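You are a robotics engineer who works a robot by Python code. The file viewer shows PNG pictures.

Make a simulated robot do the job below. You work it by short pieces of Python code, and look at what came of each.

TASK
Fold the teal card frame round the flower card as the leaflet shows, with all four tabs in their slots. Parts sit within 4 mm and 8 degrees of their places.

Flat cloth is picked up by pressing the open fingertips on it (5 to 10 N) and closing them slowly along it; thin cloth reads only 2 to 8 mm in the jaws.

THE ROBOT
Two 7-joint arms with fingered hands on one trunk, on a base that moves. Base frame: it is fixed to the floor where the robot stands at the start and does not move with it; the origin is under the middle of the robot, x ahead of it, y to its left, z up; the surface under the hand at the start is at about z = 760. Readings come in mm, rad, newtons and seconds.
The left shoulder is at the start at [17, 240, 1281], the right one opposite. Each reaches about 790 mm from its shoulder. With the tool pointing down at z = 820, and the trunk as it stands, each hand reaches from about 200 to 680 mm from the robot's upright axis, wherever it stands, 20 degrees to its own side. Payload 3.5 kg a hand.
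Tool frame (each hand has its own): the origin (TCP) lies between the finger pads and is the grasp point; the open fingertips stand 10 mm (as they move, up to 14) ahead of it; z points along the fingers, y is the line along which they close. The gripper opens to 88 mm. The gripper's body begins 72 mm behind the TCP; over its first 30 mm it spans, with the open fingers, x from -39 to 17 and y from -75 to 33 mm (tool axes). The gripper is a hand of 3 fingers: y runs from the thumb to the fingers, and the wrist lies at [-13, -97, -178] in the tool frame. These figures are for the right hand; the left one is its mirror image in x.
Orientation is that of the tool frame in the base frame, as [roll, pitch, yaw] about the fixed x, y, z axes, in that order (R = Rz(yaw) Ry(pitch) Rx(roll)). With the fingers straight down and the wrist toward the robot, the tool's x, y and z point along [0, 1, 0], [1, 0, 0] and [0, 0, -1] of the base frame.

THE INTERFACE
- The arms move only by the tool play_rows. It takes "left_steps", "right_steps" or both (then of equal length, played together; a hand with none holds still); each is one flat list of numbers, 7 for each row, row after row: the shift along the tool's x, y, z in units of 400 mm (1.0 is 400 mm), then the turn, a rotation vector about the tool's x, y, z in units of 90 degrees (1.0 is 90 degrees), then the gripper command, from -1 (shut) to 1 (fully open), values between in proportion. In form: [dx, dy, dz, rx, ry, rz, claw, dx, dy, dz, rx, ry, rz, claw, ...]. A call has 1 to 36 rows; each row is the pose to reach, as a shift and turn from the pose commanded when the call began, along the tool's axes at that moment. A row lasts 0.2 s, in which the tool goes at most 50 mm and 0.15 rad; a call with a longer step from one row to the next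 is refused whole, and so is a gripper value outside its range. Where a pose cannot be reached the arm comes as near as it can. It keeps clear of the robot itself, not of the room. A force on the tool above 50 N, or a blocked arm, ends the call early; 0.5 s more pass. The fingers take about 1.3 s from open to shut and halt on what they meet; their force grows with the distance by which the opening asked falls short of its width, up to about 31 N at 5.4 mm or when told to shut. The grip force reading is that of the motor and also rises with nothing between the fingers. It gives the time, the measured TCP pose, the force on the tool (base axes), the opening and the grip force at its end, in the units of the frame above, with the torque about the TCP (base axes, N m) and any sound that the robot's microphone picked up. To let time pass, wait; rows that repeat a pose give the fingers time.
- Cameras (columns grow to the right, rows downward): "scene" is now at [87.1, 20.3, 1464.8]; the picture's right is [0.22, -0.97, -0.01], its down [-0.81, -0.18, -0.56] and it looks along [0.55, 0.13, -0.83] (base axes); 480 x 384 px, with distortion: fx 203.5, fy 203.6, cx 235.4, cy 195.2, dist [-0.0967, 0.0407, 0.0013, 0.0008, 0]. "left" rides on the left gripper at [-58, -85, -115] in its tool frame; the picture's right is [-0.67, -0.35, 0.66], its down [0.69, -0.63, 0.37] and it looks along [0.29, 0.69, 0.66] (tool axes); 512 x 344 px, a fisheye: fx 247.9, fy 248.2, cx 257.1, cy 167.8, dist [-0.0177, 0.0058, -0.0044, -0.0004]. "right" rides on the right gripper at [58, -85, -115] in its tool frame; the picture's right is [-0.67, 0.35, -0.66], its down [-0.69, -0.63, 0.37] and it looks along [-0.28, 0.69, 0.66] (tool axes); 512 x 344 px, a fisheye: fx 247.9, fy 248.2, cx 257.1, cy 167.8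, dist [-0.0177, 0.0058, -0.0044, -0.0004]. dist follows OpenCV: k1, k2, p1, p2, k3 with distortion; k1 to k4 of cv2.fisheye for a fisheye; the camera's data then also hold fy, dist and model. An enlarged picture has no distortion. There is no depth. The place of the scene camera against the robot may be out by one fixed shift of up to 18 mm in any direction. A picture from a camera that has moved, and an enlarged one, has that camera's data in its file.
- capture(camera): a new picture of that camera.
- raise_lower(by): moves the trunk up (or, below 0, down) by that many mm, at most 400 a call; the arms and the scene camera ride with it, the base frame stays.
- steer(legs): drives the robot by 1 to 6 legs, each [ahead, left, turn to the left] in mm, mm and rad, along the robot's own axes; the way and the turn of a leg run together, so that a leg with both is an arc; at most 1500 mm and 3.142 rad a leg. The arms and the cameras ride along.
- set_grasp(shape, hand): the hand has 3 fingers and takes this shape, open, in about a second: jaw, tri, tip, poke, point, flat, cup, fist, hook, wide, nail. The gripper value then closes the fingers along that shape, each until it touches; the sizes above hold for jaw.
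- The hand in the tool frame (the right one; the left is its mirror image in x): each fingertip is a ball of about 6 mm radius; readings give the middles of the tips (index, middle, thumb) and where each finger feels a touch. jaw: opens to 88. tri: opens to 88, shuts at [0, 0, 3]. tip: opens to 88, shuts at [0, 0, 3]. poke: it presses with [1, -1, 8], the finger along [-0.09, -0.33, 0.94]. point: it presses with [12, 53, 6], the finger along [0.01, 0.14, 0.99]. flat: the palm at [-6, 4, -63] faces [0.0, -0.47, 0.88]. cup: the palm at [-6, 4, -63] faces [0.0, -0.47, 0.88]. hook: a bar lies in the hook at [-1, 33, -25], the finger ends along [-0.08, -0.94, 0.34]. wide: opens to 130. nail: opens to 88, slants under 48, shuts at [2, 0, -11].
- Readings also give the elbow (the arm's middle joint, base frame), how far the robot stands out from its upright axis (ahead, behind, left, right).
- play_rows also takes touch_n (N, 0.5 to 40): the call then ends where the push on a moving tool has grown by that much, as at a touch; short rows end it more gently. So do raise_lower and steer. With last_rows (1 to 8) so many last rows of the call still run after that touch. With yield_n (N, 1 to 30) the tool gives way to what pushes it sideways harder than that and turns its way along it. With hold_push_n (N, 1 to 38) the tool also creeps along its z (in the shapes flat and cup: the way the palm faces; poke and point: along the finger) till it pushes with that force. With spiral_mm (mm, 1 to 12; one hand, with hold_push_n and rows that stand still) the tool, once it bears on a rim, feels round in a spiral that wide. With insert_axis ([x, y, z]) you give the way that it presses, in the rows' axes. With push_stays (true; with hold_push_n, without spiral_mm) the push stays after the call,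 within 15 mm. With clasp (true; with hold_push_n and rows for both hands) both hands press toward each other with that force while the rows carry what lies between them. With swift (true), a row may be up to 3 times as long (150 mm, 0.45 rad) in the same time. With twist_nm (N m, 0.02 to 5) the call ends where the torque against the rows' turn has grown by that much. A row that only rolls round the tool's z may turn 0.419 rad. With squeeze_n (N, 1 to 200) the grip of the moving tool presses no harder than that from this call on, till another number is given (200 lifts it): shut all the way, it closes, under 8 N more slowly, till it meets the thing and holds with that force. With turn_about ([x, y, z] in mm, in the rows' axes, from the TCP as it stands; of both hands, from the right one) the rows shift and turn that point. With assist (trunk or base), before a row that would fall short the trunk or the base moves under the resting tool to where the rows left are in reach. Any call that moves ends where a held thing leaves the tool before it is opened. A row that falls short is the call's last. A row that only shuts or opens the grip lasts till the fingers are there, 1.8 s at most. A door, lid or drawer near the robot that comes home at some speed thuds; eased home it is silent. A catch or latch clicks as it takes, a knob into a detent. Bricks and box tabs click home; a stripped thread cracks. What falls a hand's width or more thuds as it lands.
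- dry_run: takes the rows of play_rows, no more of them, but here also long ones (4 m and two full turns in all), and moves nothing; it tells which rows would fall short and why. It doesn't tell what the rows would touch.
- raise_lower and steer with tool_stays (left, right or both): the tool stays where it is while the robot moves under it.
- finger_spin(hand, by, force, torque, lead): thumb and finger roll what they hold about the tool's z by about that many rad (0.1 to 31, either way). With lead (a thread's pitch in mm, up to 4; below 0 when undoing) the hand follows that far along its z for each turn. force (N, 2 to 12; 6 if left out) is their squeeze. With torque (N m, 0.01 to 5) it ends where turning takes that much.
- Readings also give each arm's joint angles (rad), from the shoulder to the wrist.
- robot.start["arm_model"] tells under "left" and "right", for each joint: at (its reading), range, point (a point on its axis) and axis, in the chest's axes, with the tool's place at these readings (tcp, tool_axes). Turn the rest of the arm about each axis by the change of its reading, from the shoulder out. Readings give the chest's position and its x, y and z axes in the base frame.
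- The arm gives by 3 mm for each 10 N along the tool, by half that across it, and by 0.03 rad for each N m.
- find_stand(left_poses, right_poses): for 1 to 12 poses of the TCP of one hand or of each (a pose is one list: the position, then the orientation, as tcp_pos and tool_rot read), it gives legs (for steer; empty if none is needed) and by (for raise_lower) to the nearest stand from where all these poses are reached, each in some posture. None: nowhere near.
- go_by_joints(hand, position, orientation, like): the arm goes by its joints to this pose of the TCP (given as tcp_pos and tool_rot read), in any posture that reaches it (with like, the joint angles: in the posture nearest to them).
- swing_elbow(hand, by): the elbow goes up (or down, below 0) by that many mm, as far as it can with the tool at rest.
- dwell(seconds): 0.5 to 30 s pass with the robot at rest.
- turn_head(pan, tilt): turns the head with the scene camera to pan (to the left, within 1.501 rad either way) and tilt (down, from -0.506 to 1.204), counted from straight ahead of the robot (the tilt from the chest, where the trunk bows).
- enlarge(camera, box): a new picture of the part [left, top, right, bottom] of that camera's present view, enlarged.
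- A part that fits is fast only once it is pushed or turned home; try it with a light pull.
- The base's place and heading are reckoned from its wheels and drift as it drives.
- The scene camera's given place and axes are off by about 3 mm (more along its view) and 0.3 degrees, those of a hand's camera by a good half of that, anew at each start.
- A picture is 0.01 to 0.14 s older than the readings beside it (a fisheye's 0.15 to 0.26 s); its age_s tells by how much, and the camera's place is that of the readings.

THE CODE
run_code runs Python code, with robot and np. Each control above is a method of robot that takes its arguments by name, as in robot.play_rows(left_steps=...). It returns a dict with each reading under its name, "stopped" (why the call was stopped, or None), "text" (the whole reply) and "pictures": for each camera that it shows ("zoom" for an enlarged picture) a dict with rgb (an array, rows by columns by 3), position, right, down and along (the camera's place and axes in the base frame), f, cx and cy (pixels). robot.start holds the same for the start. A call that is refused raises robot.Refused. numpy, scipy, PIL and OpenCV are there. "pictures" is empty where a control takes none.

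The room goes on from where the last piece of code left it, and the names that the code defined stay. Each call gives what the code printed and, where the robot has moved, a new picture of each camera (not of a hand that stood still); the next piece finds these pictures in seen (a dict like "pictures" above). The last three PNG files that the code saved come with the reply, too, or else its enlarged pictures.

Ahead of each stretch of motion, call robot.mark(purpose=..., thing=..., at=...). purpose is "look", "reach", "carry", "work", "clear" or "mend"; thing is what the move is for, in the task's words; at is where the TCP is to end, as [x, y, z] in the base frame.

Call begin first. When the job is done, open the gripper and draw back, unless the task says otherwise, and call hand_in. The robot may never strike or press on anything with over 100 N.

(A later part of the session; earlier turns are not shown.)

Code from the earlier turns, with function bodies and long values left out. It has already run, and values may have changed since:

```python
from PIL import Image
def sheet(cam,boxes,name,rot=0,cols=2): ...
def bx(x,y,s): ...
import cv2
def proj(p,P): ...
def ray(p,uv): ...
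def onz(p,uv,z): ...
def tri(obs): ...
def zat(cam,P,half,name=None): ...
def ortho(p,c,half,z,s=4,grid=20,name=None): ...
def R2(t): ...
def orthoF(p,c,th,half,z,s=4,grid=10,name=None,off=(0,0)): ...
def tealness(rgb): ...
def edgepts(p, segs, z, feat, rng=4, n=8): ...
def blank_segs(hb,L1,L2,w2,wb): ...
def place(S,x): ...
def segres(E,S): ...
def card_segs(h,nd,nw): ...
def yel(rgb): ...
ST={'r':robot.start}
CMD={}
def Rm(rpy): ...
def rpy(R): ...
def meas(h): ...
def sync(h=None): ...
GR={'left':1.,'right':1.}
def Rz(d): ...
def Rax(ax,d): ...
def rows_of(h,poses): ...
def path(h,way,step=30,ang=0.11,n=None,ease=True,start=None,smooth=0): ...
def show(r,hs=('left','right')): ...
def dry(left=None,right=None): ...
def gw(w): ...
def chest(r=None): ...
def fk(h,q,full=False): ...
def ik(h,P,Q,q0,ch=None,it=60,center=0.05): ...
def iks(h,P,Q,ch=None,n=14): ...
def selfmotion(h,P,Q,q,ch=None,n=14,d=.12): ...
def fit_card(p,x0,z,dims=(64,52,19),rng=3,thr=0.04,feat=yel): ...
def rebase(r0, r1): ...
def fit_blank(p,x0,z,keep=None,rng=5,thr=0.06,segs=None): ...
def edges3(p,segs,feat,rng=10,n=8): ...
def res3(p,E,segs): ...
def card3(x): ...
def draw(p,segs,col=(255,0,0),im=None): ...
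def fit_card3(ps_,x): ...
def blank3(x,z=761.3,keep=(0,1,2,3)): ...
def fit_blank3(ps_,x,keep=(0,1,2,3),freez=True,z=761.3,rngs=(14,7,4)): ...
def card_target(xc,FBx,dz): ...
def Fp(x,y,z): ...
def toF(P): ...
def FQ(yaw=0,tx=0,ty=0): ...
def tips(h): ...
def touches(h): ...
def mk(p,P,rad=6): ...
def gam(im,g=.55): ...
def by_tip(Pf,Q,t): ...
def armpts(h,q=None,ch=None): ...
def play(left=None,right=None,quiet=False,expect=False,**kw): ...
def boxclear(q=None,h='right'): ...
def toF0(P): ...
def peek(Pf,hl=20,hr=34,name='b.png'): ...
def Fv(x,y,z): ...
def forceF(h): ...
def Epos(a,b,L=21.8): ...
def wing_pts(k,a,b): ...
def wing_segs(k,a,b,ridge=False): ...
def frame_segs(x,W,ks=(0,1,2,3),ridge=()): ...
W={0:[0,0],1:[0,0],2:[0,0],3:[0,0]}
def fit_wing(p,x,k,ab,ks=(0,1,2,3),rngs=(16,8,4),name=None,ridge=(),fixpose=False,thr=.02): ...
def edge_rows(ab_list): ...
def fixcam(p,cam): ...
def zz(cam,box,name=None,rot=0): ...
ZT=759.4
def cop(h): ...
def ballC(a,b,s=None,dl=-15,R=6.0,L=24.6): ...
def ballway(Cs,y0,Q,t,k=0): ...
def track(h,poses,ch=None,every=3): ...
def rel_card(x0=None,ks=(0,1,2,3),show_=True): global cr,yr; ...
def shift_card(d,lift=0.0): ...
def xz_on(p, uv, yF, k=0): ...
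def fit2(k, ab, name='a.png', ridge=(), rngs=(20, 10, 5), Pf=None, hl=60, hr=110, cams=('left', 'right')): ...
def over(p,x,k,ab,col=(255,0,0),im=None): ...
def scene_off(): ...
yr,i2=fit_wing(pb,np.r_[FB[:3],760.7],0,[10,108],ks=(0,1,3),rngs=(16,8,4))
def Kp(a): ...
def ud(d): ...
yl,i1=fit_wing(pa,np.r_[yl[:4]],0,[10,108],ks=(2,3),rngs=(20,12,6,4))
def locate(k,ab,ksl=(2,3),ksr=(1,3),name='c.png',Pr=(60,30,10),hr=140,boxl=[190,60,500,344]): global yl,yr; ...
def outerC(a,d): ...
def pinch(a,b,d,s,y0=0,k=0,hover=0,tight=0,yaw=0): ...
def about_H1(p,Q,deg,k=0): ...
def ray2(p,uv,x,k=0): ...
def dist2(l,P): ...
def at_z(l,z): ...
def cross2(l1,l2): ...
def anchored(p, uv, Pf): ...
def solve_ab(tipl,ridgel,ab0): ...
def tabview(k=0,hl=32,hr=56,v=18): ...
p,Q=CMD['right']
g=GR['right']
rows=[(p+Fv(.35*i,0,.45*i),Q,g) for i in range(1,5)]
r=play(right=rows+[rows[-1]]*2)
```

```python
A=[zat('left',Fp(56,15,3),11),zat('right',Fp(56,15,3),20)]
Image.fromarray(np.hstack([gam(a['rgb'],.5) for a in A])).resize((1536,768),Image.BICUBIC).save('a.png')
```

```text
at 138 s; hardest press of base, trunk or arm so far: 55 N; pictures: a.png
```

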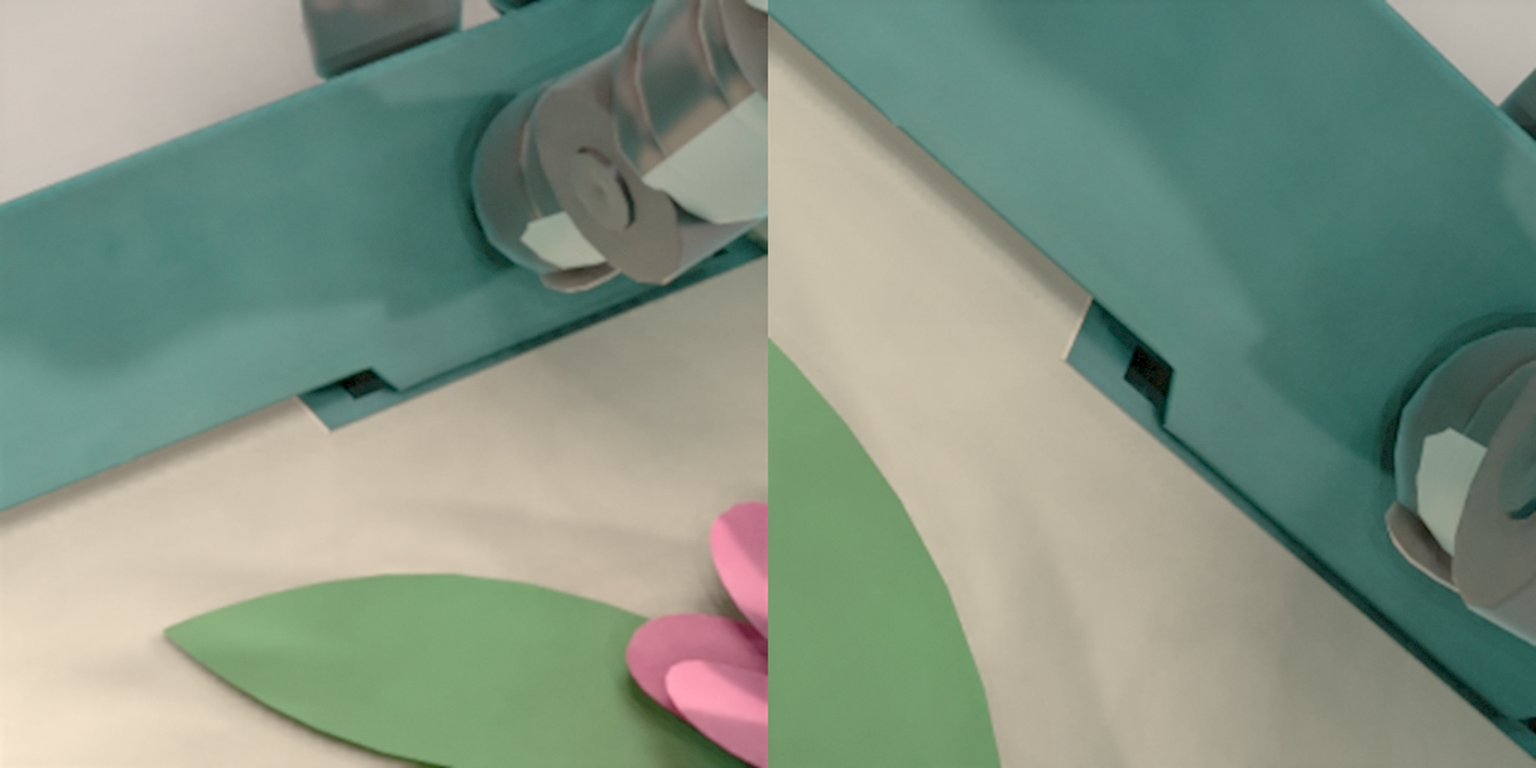

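```python
p,Q=CMD['right']
r=play(right=[(p,Q,gw(7.9))]*3,squeeze_n=5)
print(tips('right'),touches('right'),forceF('right'),r.get('right_mean force'))
A=tabview()
```

```text
right tcp [598.4 342.9 782. ] err [-0.21 -0.64  2.25] rot err 0.008 F [0.9, -1.3, 1.5] w 11.1 gf 5.3
t 139.0 stopped None ['left_touch: [-, [13.4, 34.2, 10.1], [4.1, -37.6, 9.0]]', 'right_touch: [[4.7, 5.7, 3.7], [-8.4, 6.5, 3.5], [-0.3, -3.6, 4.2]]', "right joints allow a turn about the tool's z of: [0.524, -4.189]", 'hardest press of base, trunk or arm so far: 55 N', 'stops so far: 2']
box clearance 14
[[66.91  5.06 24.26]
 [68.78 -8.54 24.2 ]
 [49.76  0.58 17.76]] [[63.84  5.07 21.57]
 [64.49 -8.03 22.05]
 [55.56  0.08 17.29]] (array([ 0.86, -1.33]), 1.5) [0.22, 0.17, 0.6]
at 139 s; hardest press of base, trunk or arm so far: 55 N; pictures: scene, a.png
```

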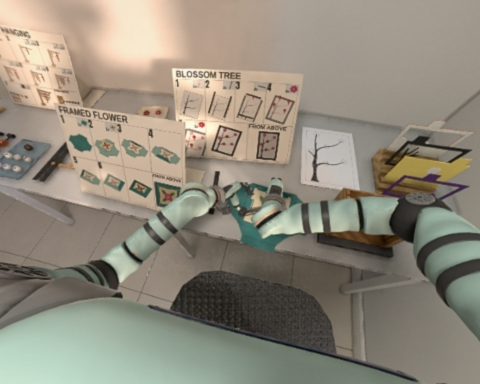

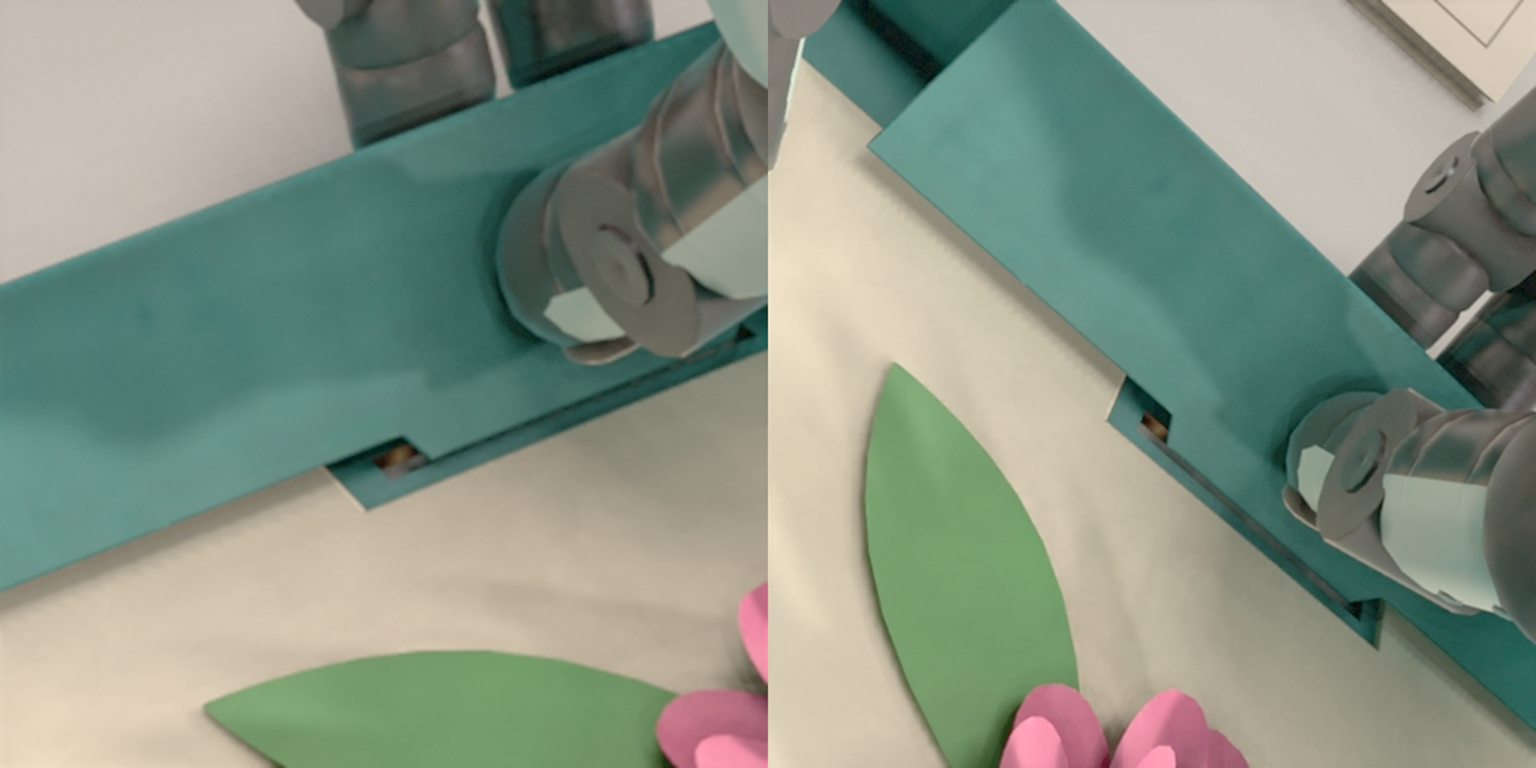

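```python
p,Q=CMD['right'];g=GR['right']
rows=[(about_H1(p,Q,a)[0],Q,g) for a in (2,4,6,8,10)]
r=play(right=rows,touch_n=6,expect=True)
print(tips('right'),touches('right'),forceF('right'))
A=tabview()
```

```text
right tcp [596.1 342.4 780.7] err [ 0.56 -1.05  5.18] rot err 0.011 F [2.3, 0.5, 5.3] w 10.4 gf 5.5
t 140.7 stopped None ['left_touch: [-, [12.8, 33.1, 10.1], [3.5, -37.9, 9.0]]', 'right_touch: [[4.8, 7.3, 3.8], [-9.3, 7.4, 4.5], [0.5, -1.7, 3.9]]', "right joints allow a turn about the tool's z of: [0.349, -4.189]", 'heard: click', 'hardest press of base, trunk or arm so far: 55 N', 'stops so far: 2']
box clearance 12
[[64.59  4.63 22.99]
 [66.47 -8.97 22.93]
 [48.49  0.64 17.57]] [[63.03  4.73 20.85]
 [63.41 -9.37 20.23]
 [54.87  0.44 17.05]] (array([2.31, 0.43]), 5.3)
at 141 s; hardest press of base, trunk or arm so far: 55 N; pictures: scene, a.png
```

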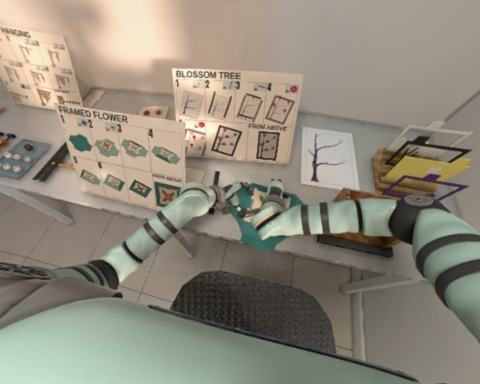

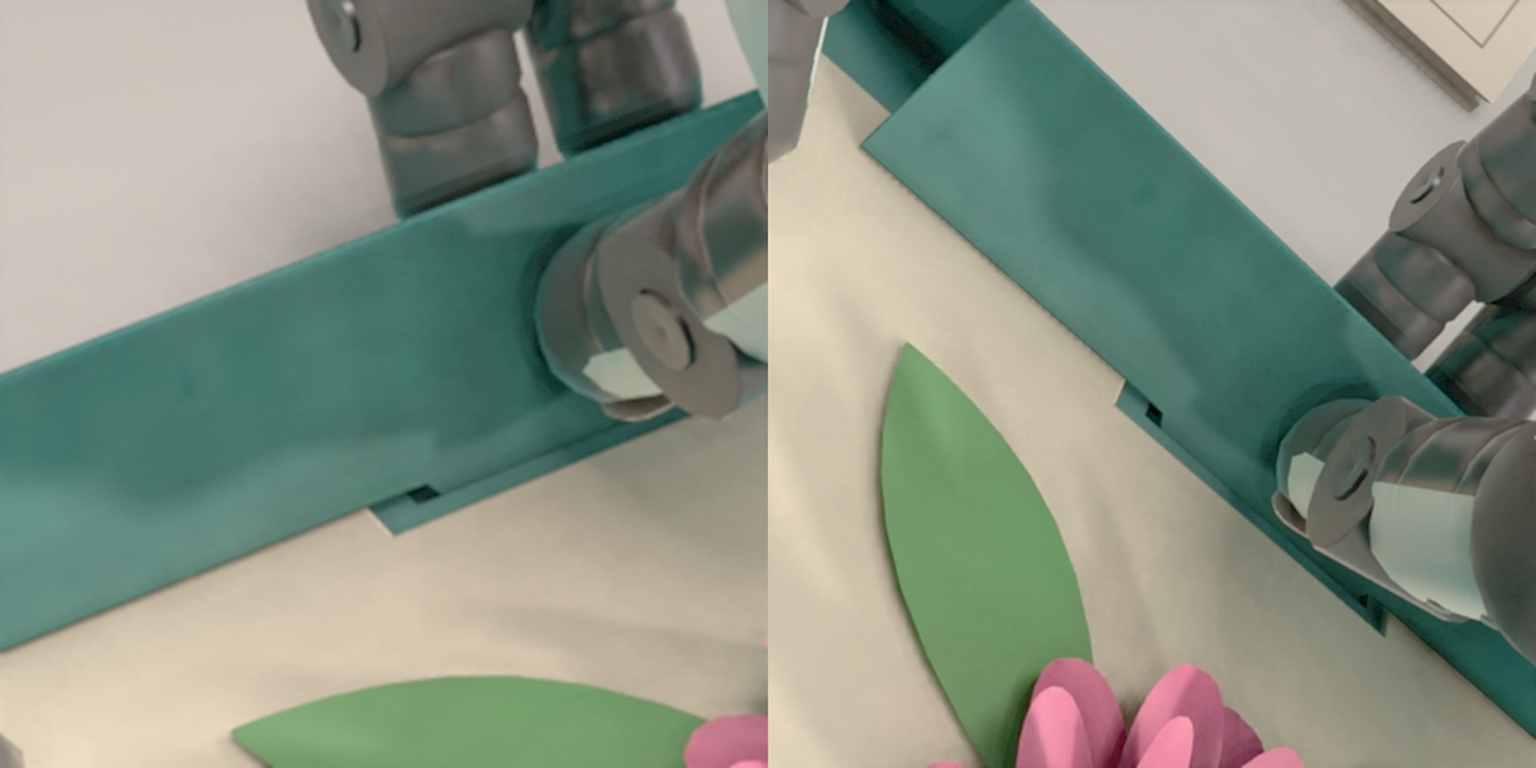

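```python
p,Q=CMD['right']
robot.mark(purpose='clear',thing='far wing of the teal card frame',at=[float(v) for v in Fp(20,-12,62)])
r=play(right=[(p+[0,0,2.5],Q,GR['right']),(p+Fv(1,0,5),Q,gw(24))],squeeze_n=12,quiet=True)
r=play(right=path('right',[(Fp(58,0,48),FQ(0,ty=-16)),(Fp(20,-12,62),FQ(0,ty=-5),gw(44))],step=14,smooth=.6))
W[0]=[135,135]
locate(0,[135,135],ksl=(2,3),ksr=(1,2,3),Pr=(-10,10,2))
pb2=zat('right',Fp(0,0,2),125)
cr=fit_card(pb2,yr,yr[3]+1.5,dims=(64.9,52.8,19),rng=3)
print('card in F',R2(-yr[2])@(cr[:2]-yr[:2]),np.degrees(cr[2]-yr[2]))
orthoF(pb2,yr,yr[2],90,yr[3]+1.2,5,name='b.png');
```

```text
right tcp [561.2 327.3 822.1] err [-0.44 -2.18  0.7 ] rot err 0.008 F [0.5, 0.6, -0.5] w 42.0 gf 0.0
t 143.4 stopped None ['left_touch: [-, [11.6, 33.8, 10.0], [4.3, -36.9, 9.0]]', "right joints allow a turn about the tool's z of: [0.873, -3.84]", 'hardest press of base, trunk or arm so far: 55 N', 'stops so far: 2']
box clearance 60
fit [542.29 343.14] deg 1.83 z 761.5 H1 135.0 H2 135.0 med 0.15 n 109
fit [541.56 341.47] deg 1.47 z 760.7 H1 135.0 H2 135.0 med 0.12 n 134
card [541.15 341.75] deg 1.81 scale 0.9981 med 0.22 n 133
card in F [-0.4   0.29] 0.3401984272815437
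at 143 s; hardest press of base, trunk or arm so far: 55 N; pictures: scene, right, c.png, b.png
```

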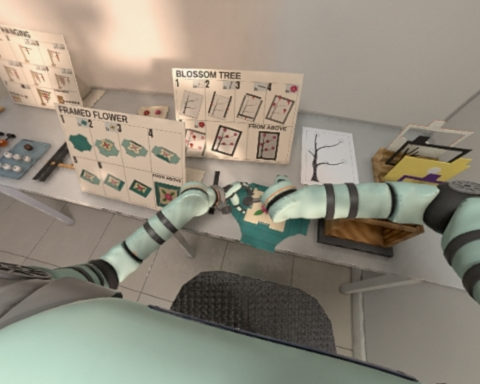

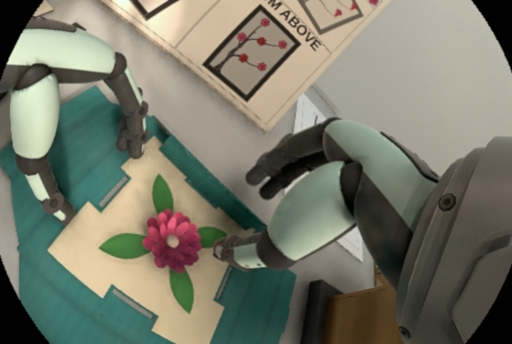

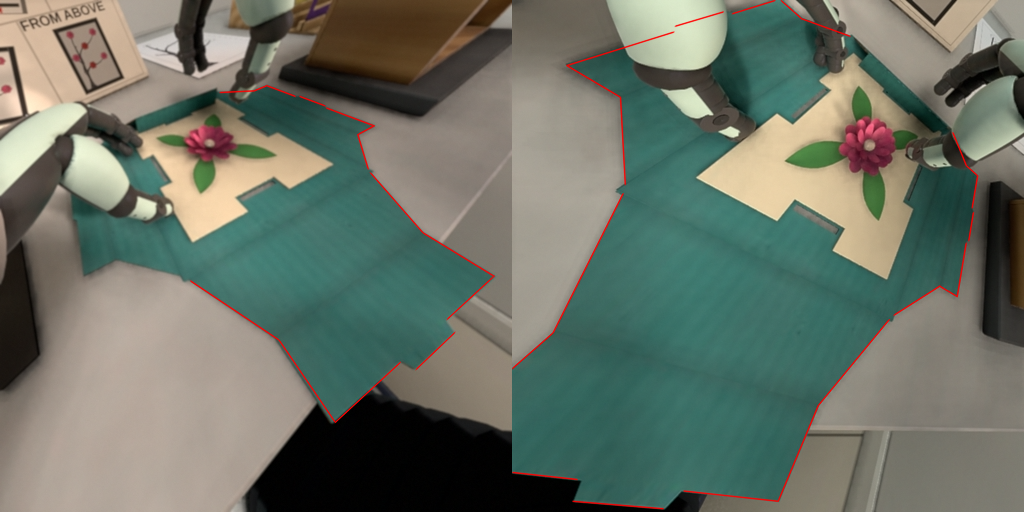

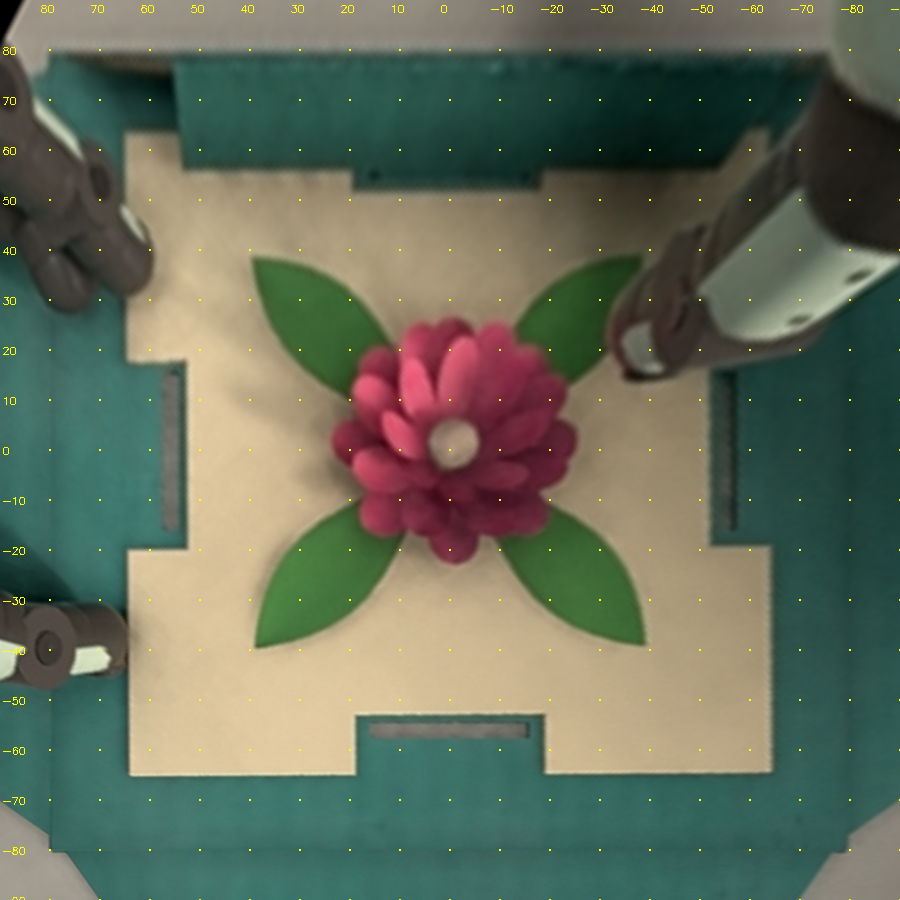

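```python
FB=np.r_[(yr[:2]+yl[:2]+[-.6,-1.2])/2,(yr[2]+yl[2])/2,760.7]
def two(O,I,k=2,y0=0,tight=0):
    # right hand, fingers pointing along +x side; k=2: thumb outside, k=0: fingers outside
    sg=1 if k==0 else -1
    Th,Fi=(I,O) if k==0 else (O,I)
    Th=np.array([sg*Th[0],Th[1]]);Fi=np.array([sg*Fi[0],Fi[1]]);v=Fi-Th;sep=np.linalg.norm(v);tilt=np.degrees(np.arctan2(-v[1],v[0]))
    Q=FQ(0,ty=tilt);M=(Th+Fi)/2
    return (Fp(M[0],y0,M[1])-Q@np.array([-1,0,3.]),Q,gw(max(sep-12-tight,0)))
def one(O,tilt,w,k=2,y0=0):
    sep=w+12;t=np.radians(tilt)
    I=np.array(O)+(np.array([-np.cos(t),-np.sin(t)]) if k==2 else np.array([-np.cos(t),np.sin(t)]))*sep
    return two(O,I,k,y0)
def innerC(a,d): return np.array([80,.65])+(34.2-d)*ud(a)+6.65*ud(a+90)
def info(ps):
    for p,Q,g in ps:
        q=Rz(-np.degrees(FB[2]))@Q;print('   ',toF(p),'tilt %.0f w %.1f'%(np.degrees(np.arctan2(-q[2,1],q[0,1])),(g+1)*44))
key=[one((146,25),-16,40),one((143.5,-6),-18,40),one(ballC(25,10,20),-12,40),one(ballC(55,15,18),5,36),
     two(ballC(30,20,17),innerC(30,16)),two(ballC(25,100,15),innerC(25,16)),
     one(outerC(33,5),-22,44),one(outerC(100,6),-22,44),two(outerC(108,8),ballC(108,70,15)),two(outerC(108,9),ballC(108,135,9)),two(outerC(135,8),ballC(135,135,9))]
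info(key)
def armclear(q,h='right'):
    P=np.array([toF(p) for p in armpts(h,q)]);return P[5]
q=np.array(ST['r']['right_joint angles'])
for back in [0,70]:
    cp,cR=chest();ch=(cp-back*np.r_[np.cos(.137),np.sin(.137),0],cR);q=np.array(ST['r']['right_joint angles']);st=(*CMD['right'],GR['right'])
    print('back',back)
    for w in key:
        for p,Q,g in path('right',[w],start=st): s=ik('right',p,Q,q,ch,it=8,center=0);q=s[0]
        st=w;print('err %.1f m %.2f'%(s[1],s[2]),'elbow',toF(s[3][3]),'wrist',toF(s[3][5]),q)
d=dry(right=key)
```

```text
[-121.83    1.     35.05] tilt -16 w 40.0
    [-119.7     1.      4.89] tilt -18 w 40.0
    [-106.38    1.     29.47] tilt -12 w 40.0
    [-87.85   1.    44.2 ] tilt 5 w 36.0
    [-108.1     1.     23.85] tilt 18 w 23.0
    [-98.47   1.    24.72] tilt 50 w 10.0
    [-83.27   1.    24.25] tilt -22 w 44.0
    [-56.81   1.    42.85] tilt -22 w 44.0
    [-67.88   1.    36.62] tilt -28 w 14.8
    [-69.21   1.    30.41] tilt -5 w 7.2
    [-56.39   1.    22.57] tilt 25 w 6.8
back 0
err 0.0 m 0.01 elbow [-136.31 -268.2   199.95] wrist [-264.01  -11.69  179.2 ] [ 0.87  0.25 -1.66  2.    0.92 -2.63  2.99]
err 0.2 m 0.00 elbow [-135.25 -260.55  201.33] wrist [-266.82  -11.69  143.99] [ 0.89  0.22 -1.76  1.89  0.82 -2.51  3.  ]
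err 0.0 m 0.08 elbow [-116.5  -269.33  219.9 ] wrist [-238.16  -11.69  183.19] [ 0.95  0.28 -1.65  1.98  0.94 -2.46  2.92]
err 0.0 m 0.34 elbow [ -85.89 -285.06  259.66] wrist [-168.92  -11.67  229.73] [ 1.07  0.38 -1.5   1.99  1.16 -2.14  2.66]
err 0.0 m 0.51 elbow [ -89.84 -292.    254.35] wrist [-144.27  -11.66  223.06] [ 1.04  0.39 -1.45  1.92  1.26 -1.97  2.49]
err 0.0 m 0.79 elbow [ -86.7  -288.48  258.7 ] wrist [-24.78 -11.64 213.3 ] [ 1.04  0.39 -1.26  1.54  1.79 -1.81  1.98]
err 0.0 m 0.06 elbow [-119.87 -264.89  216.42] wrist [-239.74  -11.69  152.75] [ 0.95  0.26 -1.72  1.89  0.78 -2.47  2.95]
err 0.0 m 0.10 elbow [-101.75 -268.07  237.38] wrist [-213.28  -11.68  171.35] [ 1.02  0.3  -1.69  1.91  0.81 -2.42  2.9 ]
err 0.0 m 0.03 elbow [-119.22 -263.84  217.17] wrist [-237.64  -11.69  146.97] [ 0.95  0.26 -1.74  1.87  0.72 -2.53  2.97]
err 0.0 m 0.27 elbow [ -85.4  -276.27  260.08] wrist [-179.79  -11.68  200.02] [ 1.09  0.35 -1.61  1.93  0.99 -2.15  2.74]
err 0.0 m 0.79 elbow [ -71.09 -292.42  285.46] wrist [-68.01 -11.65 224.71] [ 1.14  0.43 -1.43  1.72  1.39 -1.71  2.2 ]
back 70
err 0.0 m 0.23 elbow [-169.7  -276.26  239.47] wrist [-264.01  -11.68  179.21] [ 1.03  0.3  -1.63  1.88  0.82 -2.27  2.77]
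err 0.0 m 0.21 elbow [-174.41 -268.4   233.93] wrist [-266.82  -11.68  144.  ] [ 1.02  0.27 -1.71  1.78  0.73 -2.19  2.79]
err 0.0 m 0.30 elbow [-157.36 -277.43  256.54] wrist [-238.15  -11.67  183.19] [ 1.09  0.33 -1.63  1.84  0.85 -2.12  2.7 ]
err 0.0 m 0.58 elbow [-136.85 -290.29  291.94] wrist [-168.92  -11.66  229.74] [ 1.18  0.41 -1.49  1.8   1.11 -1.86  2.42]
err 0.0 m 0.74 elbow [-140.07 -291.97  285.8 ] wrist [-144.26  -11.65  223.07] [ 1.16  0.41 -1.44  1.71  1.27 -1.73  2.26]
err 0.0 m 0.72 elbow [-140.3  -264.44  285.95] wrist [-24.77 -11.63 213.31] [ 1.17  0.32 -1.29  1.22  1.88 -1.72  1.73]
err 0.0 m 0.24 elbow [-160.73 -269.43  252.02] wrist [-239.73  -11.68  152.76] [ 1.08  0.3  -1.7   1.76  0.7  -2.15  2.76]
err 0.0 m 0.29 elbow [-147.44 -272.38  272.49] wrist [-213.27  -11.67  171.36] [ 1.15  0.33 -1.68  1.76  0.72 -2.08  2.71]
err 0.0 m 0.20 elbow [-160.39 -267.39  252.67] wrist [-237.63  -11.68  146.97] [ 1.09  0.29 -1.72  1.73  0.64 -2.2   2.8 ]
err 0.0 m 0.48 elbow [-136.99 -280.65  291.37] wrist [-179.79  -11.66  200.03] [ 1.2   0.38 -1.6   1.76  0.94 -1.85  2.52]
err 0.0 m 0.80 elbow [-128.61 -279.38  309.43] wrist [-68.   -11.64 224.71] [ 1.25  0.4  -1.44  1.45  1.44 -1.53  1.95]
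every row is in reach
right fingertips at the last pose, as now bent (base frame): [[509.0, 347.0, 769.0], [509.0, 332.0, 769.0], [458.0, 340.0, 793.0]]
at 143 s; hardest press of base, trunk or arm so far: 55 N; pictures: scene
```

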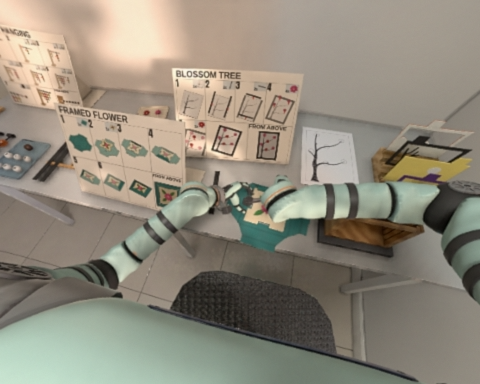

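```python
robot.mark(purpose='reach',thing='near wing of the teal card frame',at=[float(v) for v in key[1][0]])
r=robot.steer(legs=[[-70.,0.,0.]],tool_stays='left');ST['r']=r;sync()
show(r);print(r['robot x, y, heading'],r.get('left_still pressing with'),touches('left'))
locate(0,[135,135],ksl=(2,3),ksr=(1,2,3),Pr=(-30,10,2))
print(tips('left'))
```

```text
left tcp [532.4 411.9 774.2] err [0. 0. 0.] rot err 0.000 F [2.4, 0.6, 10.5] w 55.5 gf 0.0
right tcp [488.6 318.3 822.9] err [0. 0. 0.] rot err 0.000 F [0.4, 0.9, 0.1] w 42.0 gf 0.1
t 146.1 stopped None ['left_touch: [-, [13.2, 34.2, 10.5], [3.4, -36.5, 9.4]]', 'hardest press of base, trunk or arm so far: 55 N', 'stops so far: 2']
[46.0, 279.4, 0.136] 12 [[ 28.33  73.97   1.42]
 [-42.87  69.     2.25]]
fit [538.53 343.51] deg 1.97 z 762.7 H1 135.0 H2 135.0 med 0.12 n 100
fit [539.5  341.02] deg 1.28 z 761.4 H1 135.0 H2 135.0 med 0.23 n 129
[[ 25.7   62.95  16.95]
 [ 27.7   75.12   9.77]
 [-40.21  69.93  10.7 ]]
at 146 s; hardest press of base, trunk or arm so far: 55 N; pictures: scene, right, c.png
```

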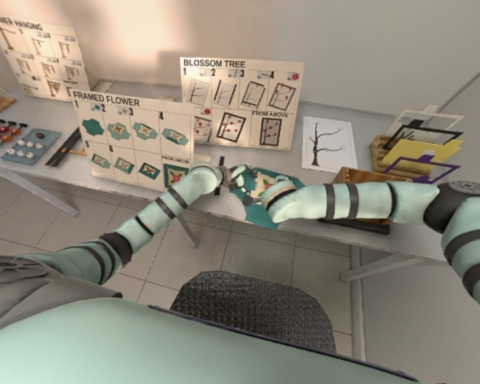

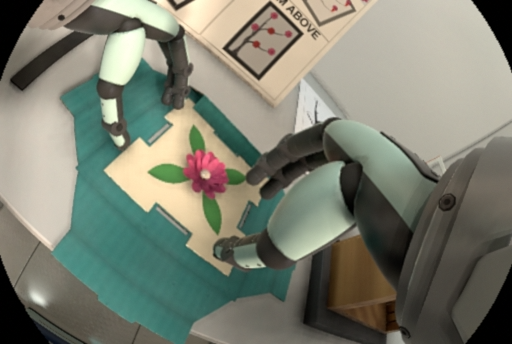

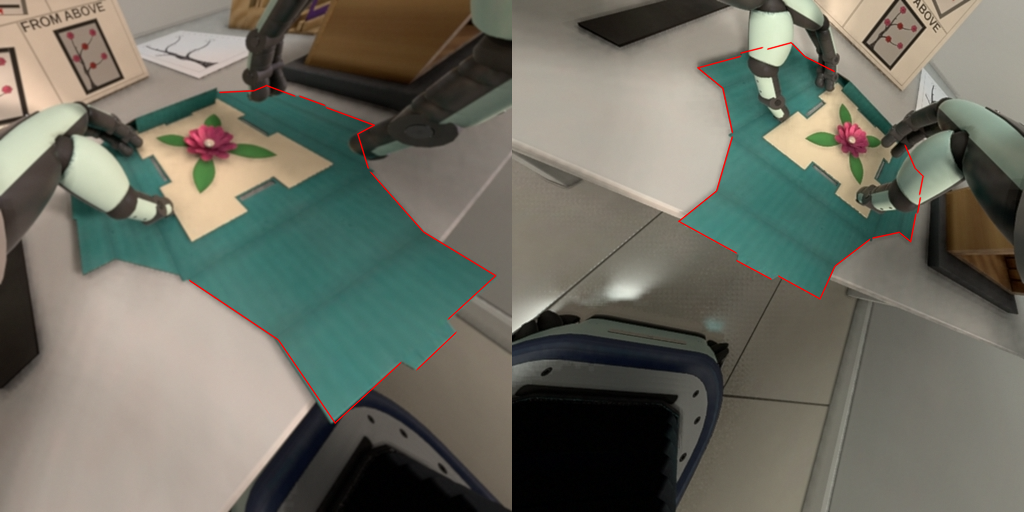

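```python
FB=np.r_[(yr[:2]+yl[:2]+[-.6,-1.2])/2,(yr[2]+yl[2])/2,760.7]
p,Q=CMD['left'];tc=touches('left');a_=Fp(*tc[0]);b_=Fp(*tc[1]);ax=a_-b_;ax[2]=0;piv=(a_+b_)/2;piv[2]=ZT+1.3
rows=[]
for dg in (3.5,7,10.5,14,14,14):
    Rr=Rax(ax,-dg);rows.append((piv+Rr@(p-piv),Rr@Q,GR['left']))
d=dry(left=rows)
r=play(left=rows,hold_push_n=12,push_stays=True,insert_axis=[float(v) for v in Q.T@[0,0,-1]])
print(tips('left'),touches('left'),'cop',cop('left'))
Rp=path('right',[one((135,45),-12,40),one((148,14),-16,40),one((147.5,0),-18,40)],step=16,smooth=.6)
track('right',Rp)
r=play(right=Rp)
print(tips('right'),r['right_elbow'])
locate(2,[0,0],ksl=(2,3),ksr=(1,2,3),Pr=(-90,10,2),boxl=[190,20,505,344])
```

```text
every row is in reach
left fingertips at the last pose, as now bent (base frame): [[563.0, 409.0, 773.0], [565.0, 419.0, 763.0], [496.0, 412.0, 764.0]]
left tcp [531.2 415.2 773. ] err [0. 0. 0.] rot err 0.000 F [1.0, -0.8, 11.1] w 56.9 gf 0.1
t 147.8 stopped None ['left_touch: [-, [11.8, 32.7, 9.6], [3.2, -37.2, 9.6]]', "left joints allow a turn about the tool's z of: [0.0, 0.0]", 'hardest press of base, trunk or arm so far: 55 N', 'stops so far: 2']
box clearance 88
[[ 27.44  67.12  17.97]
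 [ 29.54  77.2    8.08]
 [-39.83  71.52   8.75]] [[ 28.64  73.84   1.76]
 [-41.61  68.86   1.22]] cop [-14.71  71.27   1.3 ]
right 0 [-58.74 -18.85  62.14] err 0.0 m 0.48 box 87 elbow [-131.57 -305.75  302.46] [ 1.2   0.48 -1.54  1.88  0.97 -1.92  2.52]
right 3 [-94.53  -5.04  56.02] err 0.0 m 0.32 box 88 elbow [-143.21 -286.69  277.42] [ 1.15  0.39 -1.58  1.91  0.95 -2.13  2.68]
right 6 [-120.85    1.     30.04] err 0.0 m 0.20 box 94 elbow [-162.03 -271.63  248.2 ] [ 1.07  0.3  -1.67  1.87  0.85 -2.24  2.8 ]
right 8 [-123.7     1.     10.89] err 0.0 m 0.16 box 97 elbow [-169.63 -265.57  238.51] [ 1.04  0.27 -1.73  1.81  0.77 -2.23  2.84]
right tcp [414.9 339.1 772.3] err [-0.14 -0.05  2.01] rot err 0.005 F [0.0, -0.5, 0.2] w 40.5 gf 0.0
t 150.1 stopped None ['left_touch: [-, [13.4, 33.4, 8.7], [3.7, -36.5, 9.4]]', "right joints allow a turn about the tool's z of: [0.698, -3.665]", 'hardest press of base, trunk or arm so far: 55 N', 'stops so far: 2']
box clearance 119
[[ -98.45    5.74   17.98]
 [ -98.69   -7.16   18.53]
 [-148.95    0.48    1.81]] [343.5, 46.6, 963.2]
fit [539.73 342.54] deg 1.42 z 760.6 H1 0.9 H2 0.9 med 0.13 n 107
fit [535.53 340.21] deg 1.05 z 762.7 H1 -0.4 H2 4.5 med 0.17 n 102
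at 150 s; hardest press of base, trunk or arm so far: 55 N; pictures: scene, right, left, c.png
```

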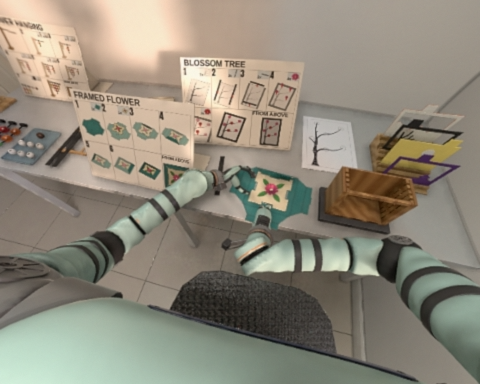

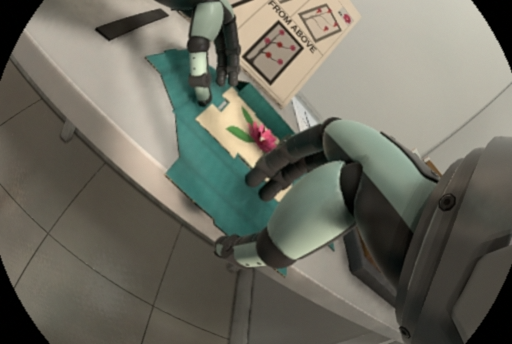

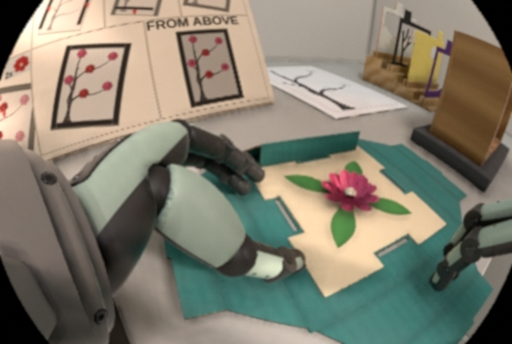

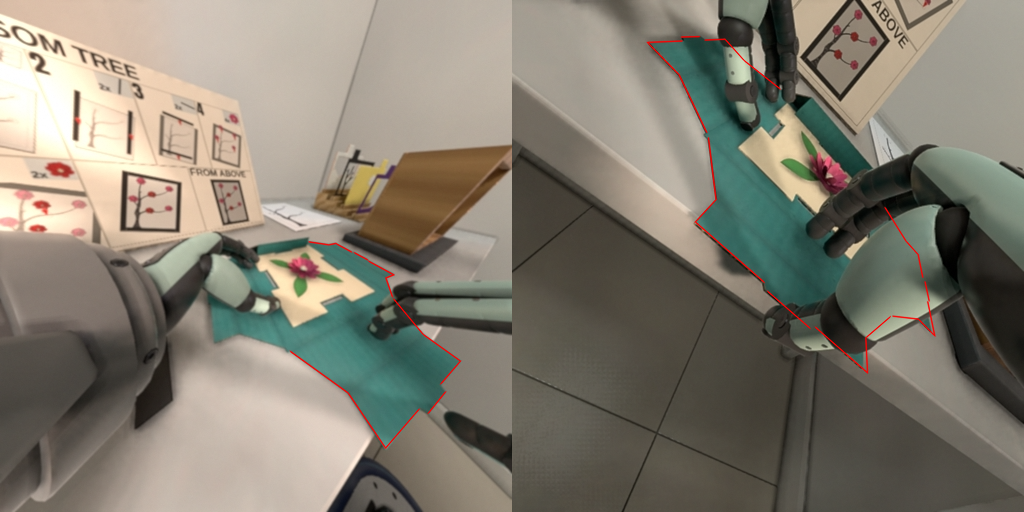

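```python
pm,Qm=meas('right');T=np.array([pm+Qm@np.array(t) for t in ST['r']['right_fingertips']])
A=[zz('left',[400,230,512,344]),zat('right',Fp(-140,10,0),50)]
ims=[draw(a,frame_segs(np.r_[FB[:3],760.7],{2:[0,0]},(2,)),im=gam(mk(a,T),.6)) for a in A]
Image.fromarray(np.hstack([cv2.resize(i,(512,512)) for i in ims])).save('a.png')
s=zat('scene',Fp(-135,0,0),16);Image.fromarray(gam(s['rgb'],.7)).save('b.png')
```

```text
at 150 s; hardest press of base, trunk or arm so far: 55 N; pictures: a.png, b.png
```

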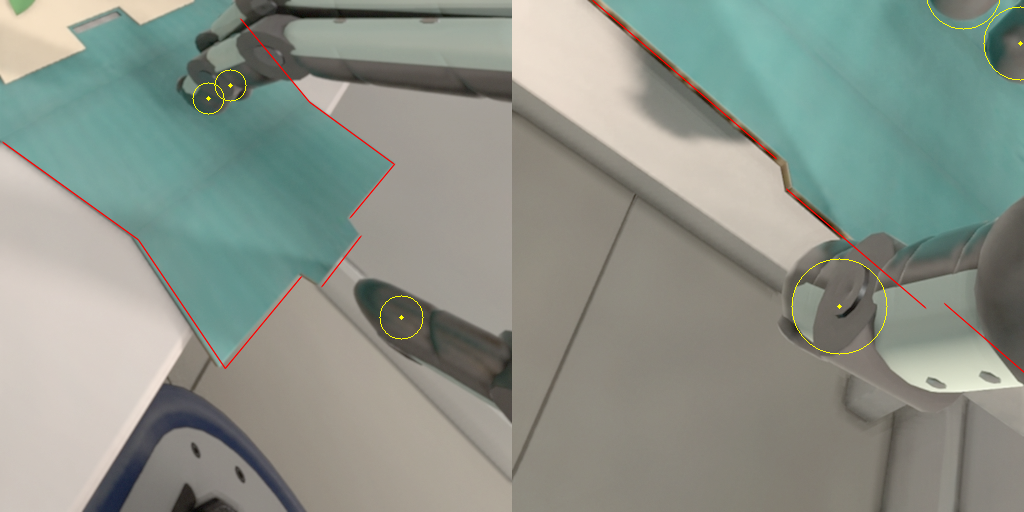

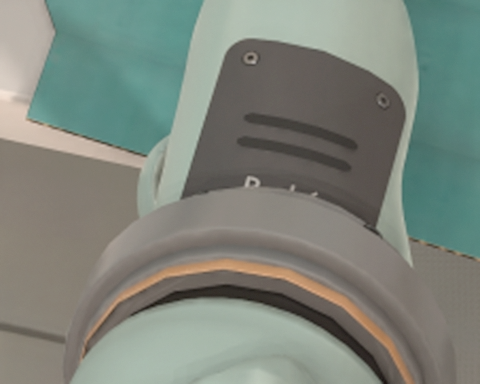

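```python
def edgeC(a,b,dl=-50): return Kp(a)+24.6*ud(a+b)+6.3*ud(dl)
robot.mark(purpose='work',thing='near wing of the teal card frame',at=[float(v) for v in Fp(-56,0,22)])
wy=[one((148,-8),-18,40),one((144.5,-8),-18,40),one(edgeC(0,0)+[1,0],-18,40)]
wy+=[one(edgeC(8,5)+[.5,0],-18,40),one(edgeC(16,8),-18,40),one(edgeC(25,10),-16,40),one(ballC(35,12,22),-12,40),one(ballC(45,14,20),-6,40),one(ballC(56,16,19),0,40)]
Rp=path('right',wy,step=5,ease=False);print(len(Rp))
r=play(right=Rp,touch_n=4,expect=True)
print(tips('right'),touches('right'),forceF('right'),forceF('left'),'cop',cop('left'))
def wview(k=2,ab=None,hl=62,hr=95,Pf=None,name='a.png'):
    Pf=Pf or (*(R2(k*np.pi/2)@[92,-25]),22)
    A=[zat('left',Fp(*Pf),hl),zat('right',Fp(*Pf),hr)]
    ims=[gam(a['rgb'],.65) for a in A]
    if ab is not None: ims=[draw(a,frame_segs(np.r_[FB[:3],760.4],{k:ab},(k,),(k,)),im=i) for a,i in zip(A,ims)]
    Image.fromarray(np.hstack([np.pad(i,((0,512-i.shape[0]),(0,0),(0,0))) for i in ims])).save(name);return A
A=wview(2,[56,16])
```

```text
15
right tcp [452.9 341.8 808.8] err [-0.5   1.56  1.38] rot err 0.003 F [0.0, 0.3, 0.5] w 40.5 gf 0.1
t 153.6 stopped None ['left_touch: [-, [13.1, 34.7, 9.3], [3.7, -36.9, 8.7]]', "right joints allow a turn about the tool's z of: [0.698, -1.396]", 'hardest press of base, trunk or arm so far: 55 N', 'stops so far: 2']
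box clearance 82
[[ -60.08    7.45   46.37]
 [ -60.09   -5.45   46.94]
 [-113.08    2.01   46.64]] [] (array([0.01, 0.3 ]), 0.5) (array([ 0.77, -1.12]), 12.5) cop [-18.41  74.8    1.3 ]
at 154 s; hardest press of base, trunk or arm so far: 55 N; pictures: scene, right, a.png
```

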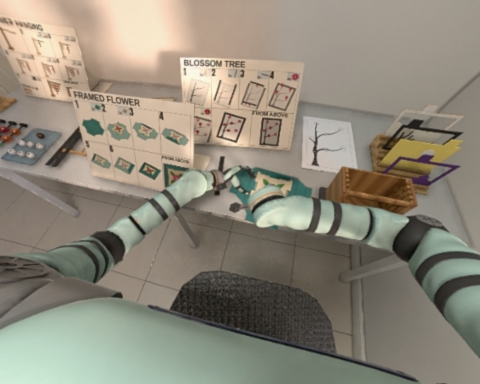

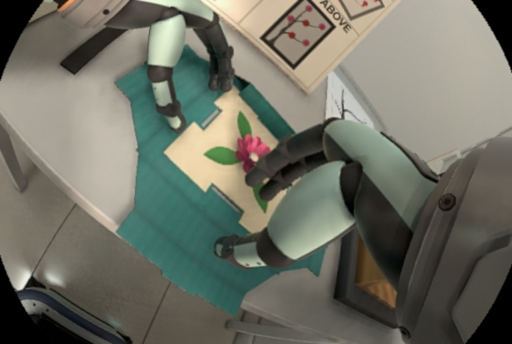

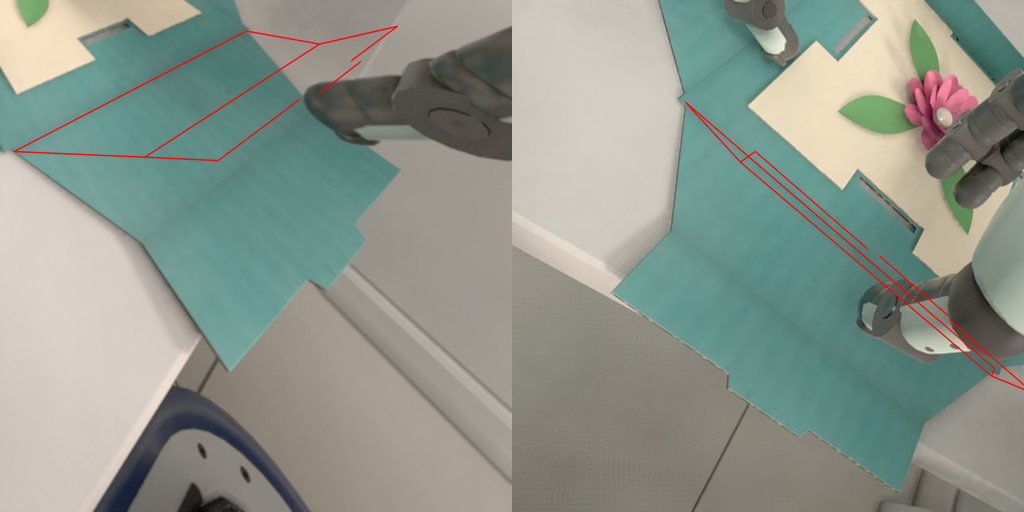

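```python
robot.mark(purpose='mend',thing='near wing of the teal card frame',at=[float(v) for v in one((139,-12),-22,40)[0]])
Rp=path('right',[one((142,32),-14,40),one((150,12),-20,40),one((150,-4),-22,40),one((146,-12),-22,40)],step=14,smooth=.5)
track('right',Rp,every=10)
r=play(right=Rp,quiet=True)
print(tips('right'))
r=play(right=path('right',[one((134,-12),-22,40)],n=6,ease=False),touch_n=1.2,expect=True)
print(tips('right'),touches('right'),forceF('right'))
A=wview(2,[2,0],hl=50,hr=60,Pf=(-128,10,0))
```

```text
right 0 [-93.24   1.    46.34] err 0.0 m 0.60 box 86 elbow [-173.88 -297.23  234.56] [ 0.96  0.36 -1.36  1.85  0.89 -2.08  2.4 ]
right 6 [-123.02    1.      0.52] err 0.0 m 0.33 box 123 elbow [-206.29 -280.43  199.42] [ 0.86  0.26 -1.63  1.75  0.51 -2.2   2.67]
[[ -99.79    5.77    9.56]
 [ -99.74   -9.23    8.61]
 [-149.      0.28  -10.14]]
right tcp [414.2 338.8 762. ] err [-1.52 -0.37  2.08] rot err 0.001 F [0.0, 0.7, 1.6] w 40.7 gf 0.0
t 156.4 stopped stopped in row 2 (right hand): the force on the tool changed by as much as was asked; the commanded pose now lies on the row's line, as far along as the tool got ['left_touch: [-, [12.9, 34.2, 9.9], [4.1, -38.6, 9.0]]', 'right_touch: [-, [-9.6, 26.0, 9.4], -]', "right joints allow a turn about the tool's z of: [0.698, -3.665]", 'hardest press of base, trunk or arm so far: 55 N', 'stops so far: 2', "stopped in row 2 (right hand): the force on the tool changed by as much as was asked; the commanded pose now lies on the row's line, as far along as the tool got"]
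box clearance 130
[[ -99.6     5.57    9.46]
 [ -99.1    -8.23   10.09]
 [-148.8     0.08  -10.24]] [[-96.92  -8.93   3.64]] (array([0.02, 0.7 ]), 1.6)
at 156 s; hardest press of base, trunk or arm so far: 55 N; pictures: scene, right, a.png
```

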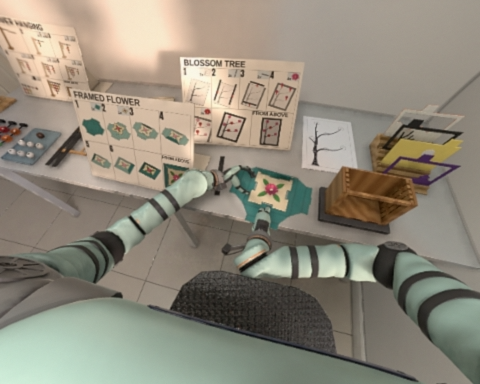

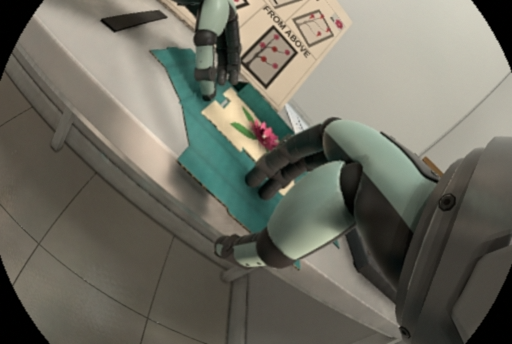

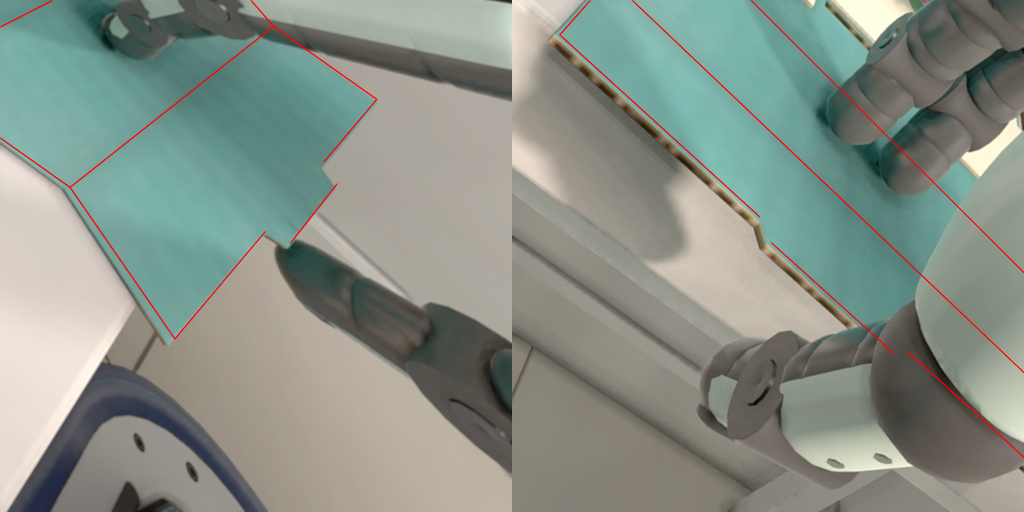

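```python
r=play(right=path('right',[one((143.5,-11.5),-26,40)],n=2,ease=False),quiet=True)
r=play(right=path('right',[one((132,-11.5),-26,40)],n=7,ease=False),touch_n=1.3,expect=True)
print(tips('right'),touches('right'),forceF('right'))
A=wview(2,[2,0],hl=50,hr=60,Pf=(-128,10,0))
```

```text
right tcp [427.8 340.  762.4] err [-0.99  0.46  0.41] rot err 0.002 F [-0.1, 0.8, 0.8] w 39.7 gf 0.0
t 159.0 stopped None ['left_touch: [-, [12.3, 34.2, 9.3], [3.8, -38.4, 9.3]]', 'right_touch: [-, -, [0.4, -24.5, -10.0]]', "right joints allow a turn about the tool's z of: [0.873, -3.491]", 'hardest press of base, trunk or arm so far: 55 N', 'stops so far: 2']
box clearance 133
[[ -86.49    6.41   11.52]
 [ -86.28   -8.79   12.72]
 [-134.26    0.87  -11.43]] [[-137.33    1.87    1.31]] (array([-0.08,  0.8 ]), 0.8)
at 159 s; hardest press of base, trunk or arm so far: 55 N; pictures: scene, right, a.png
```

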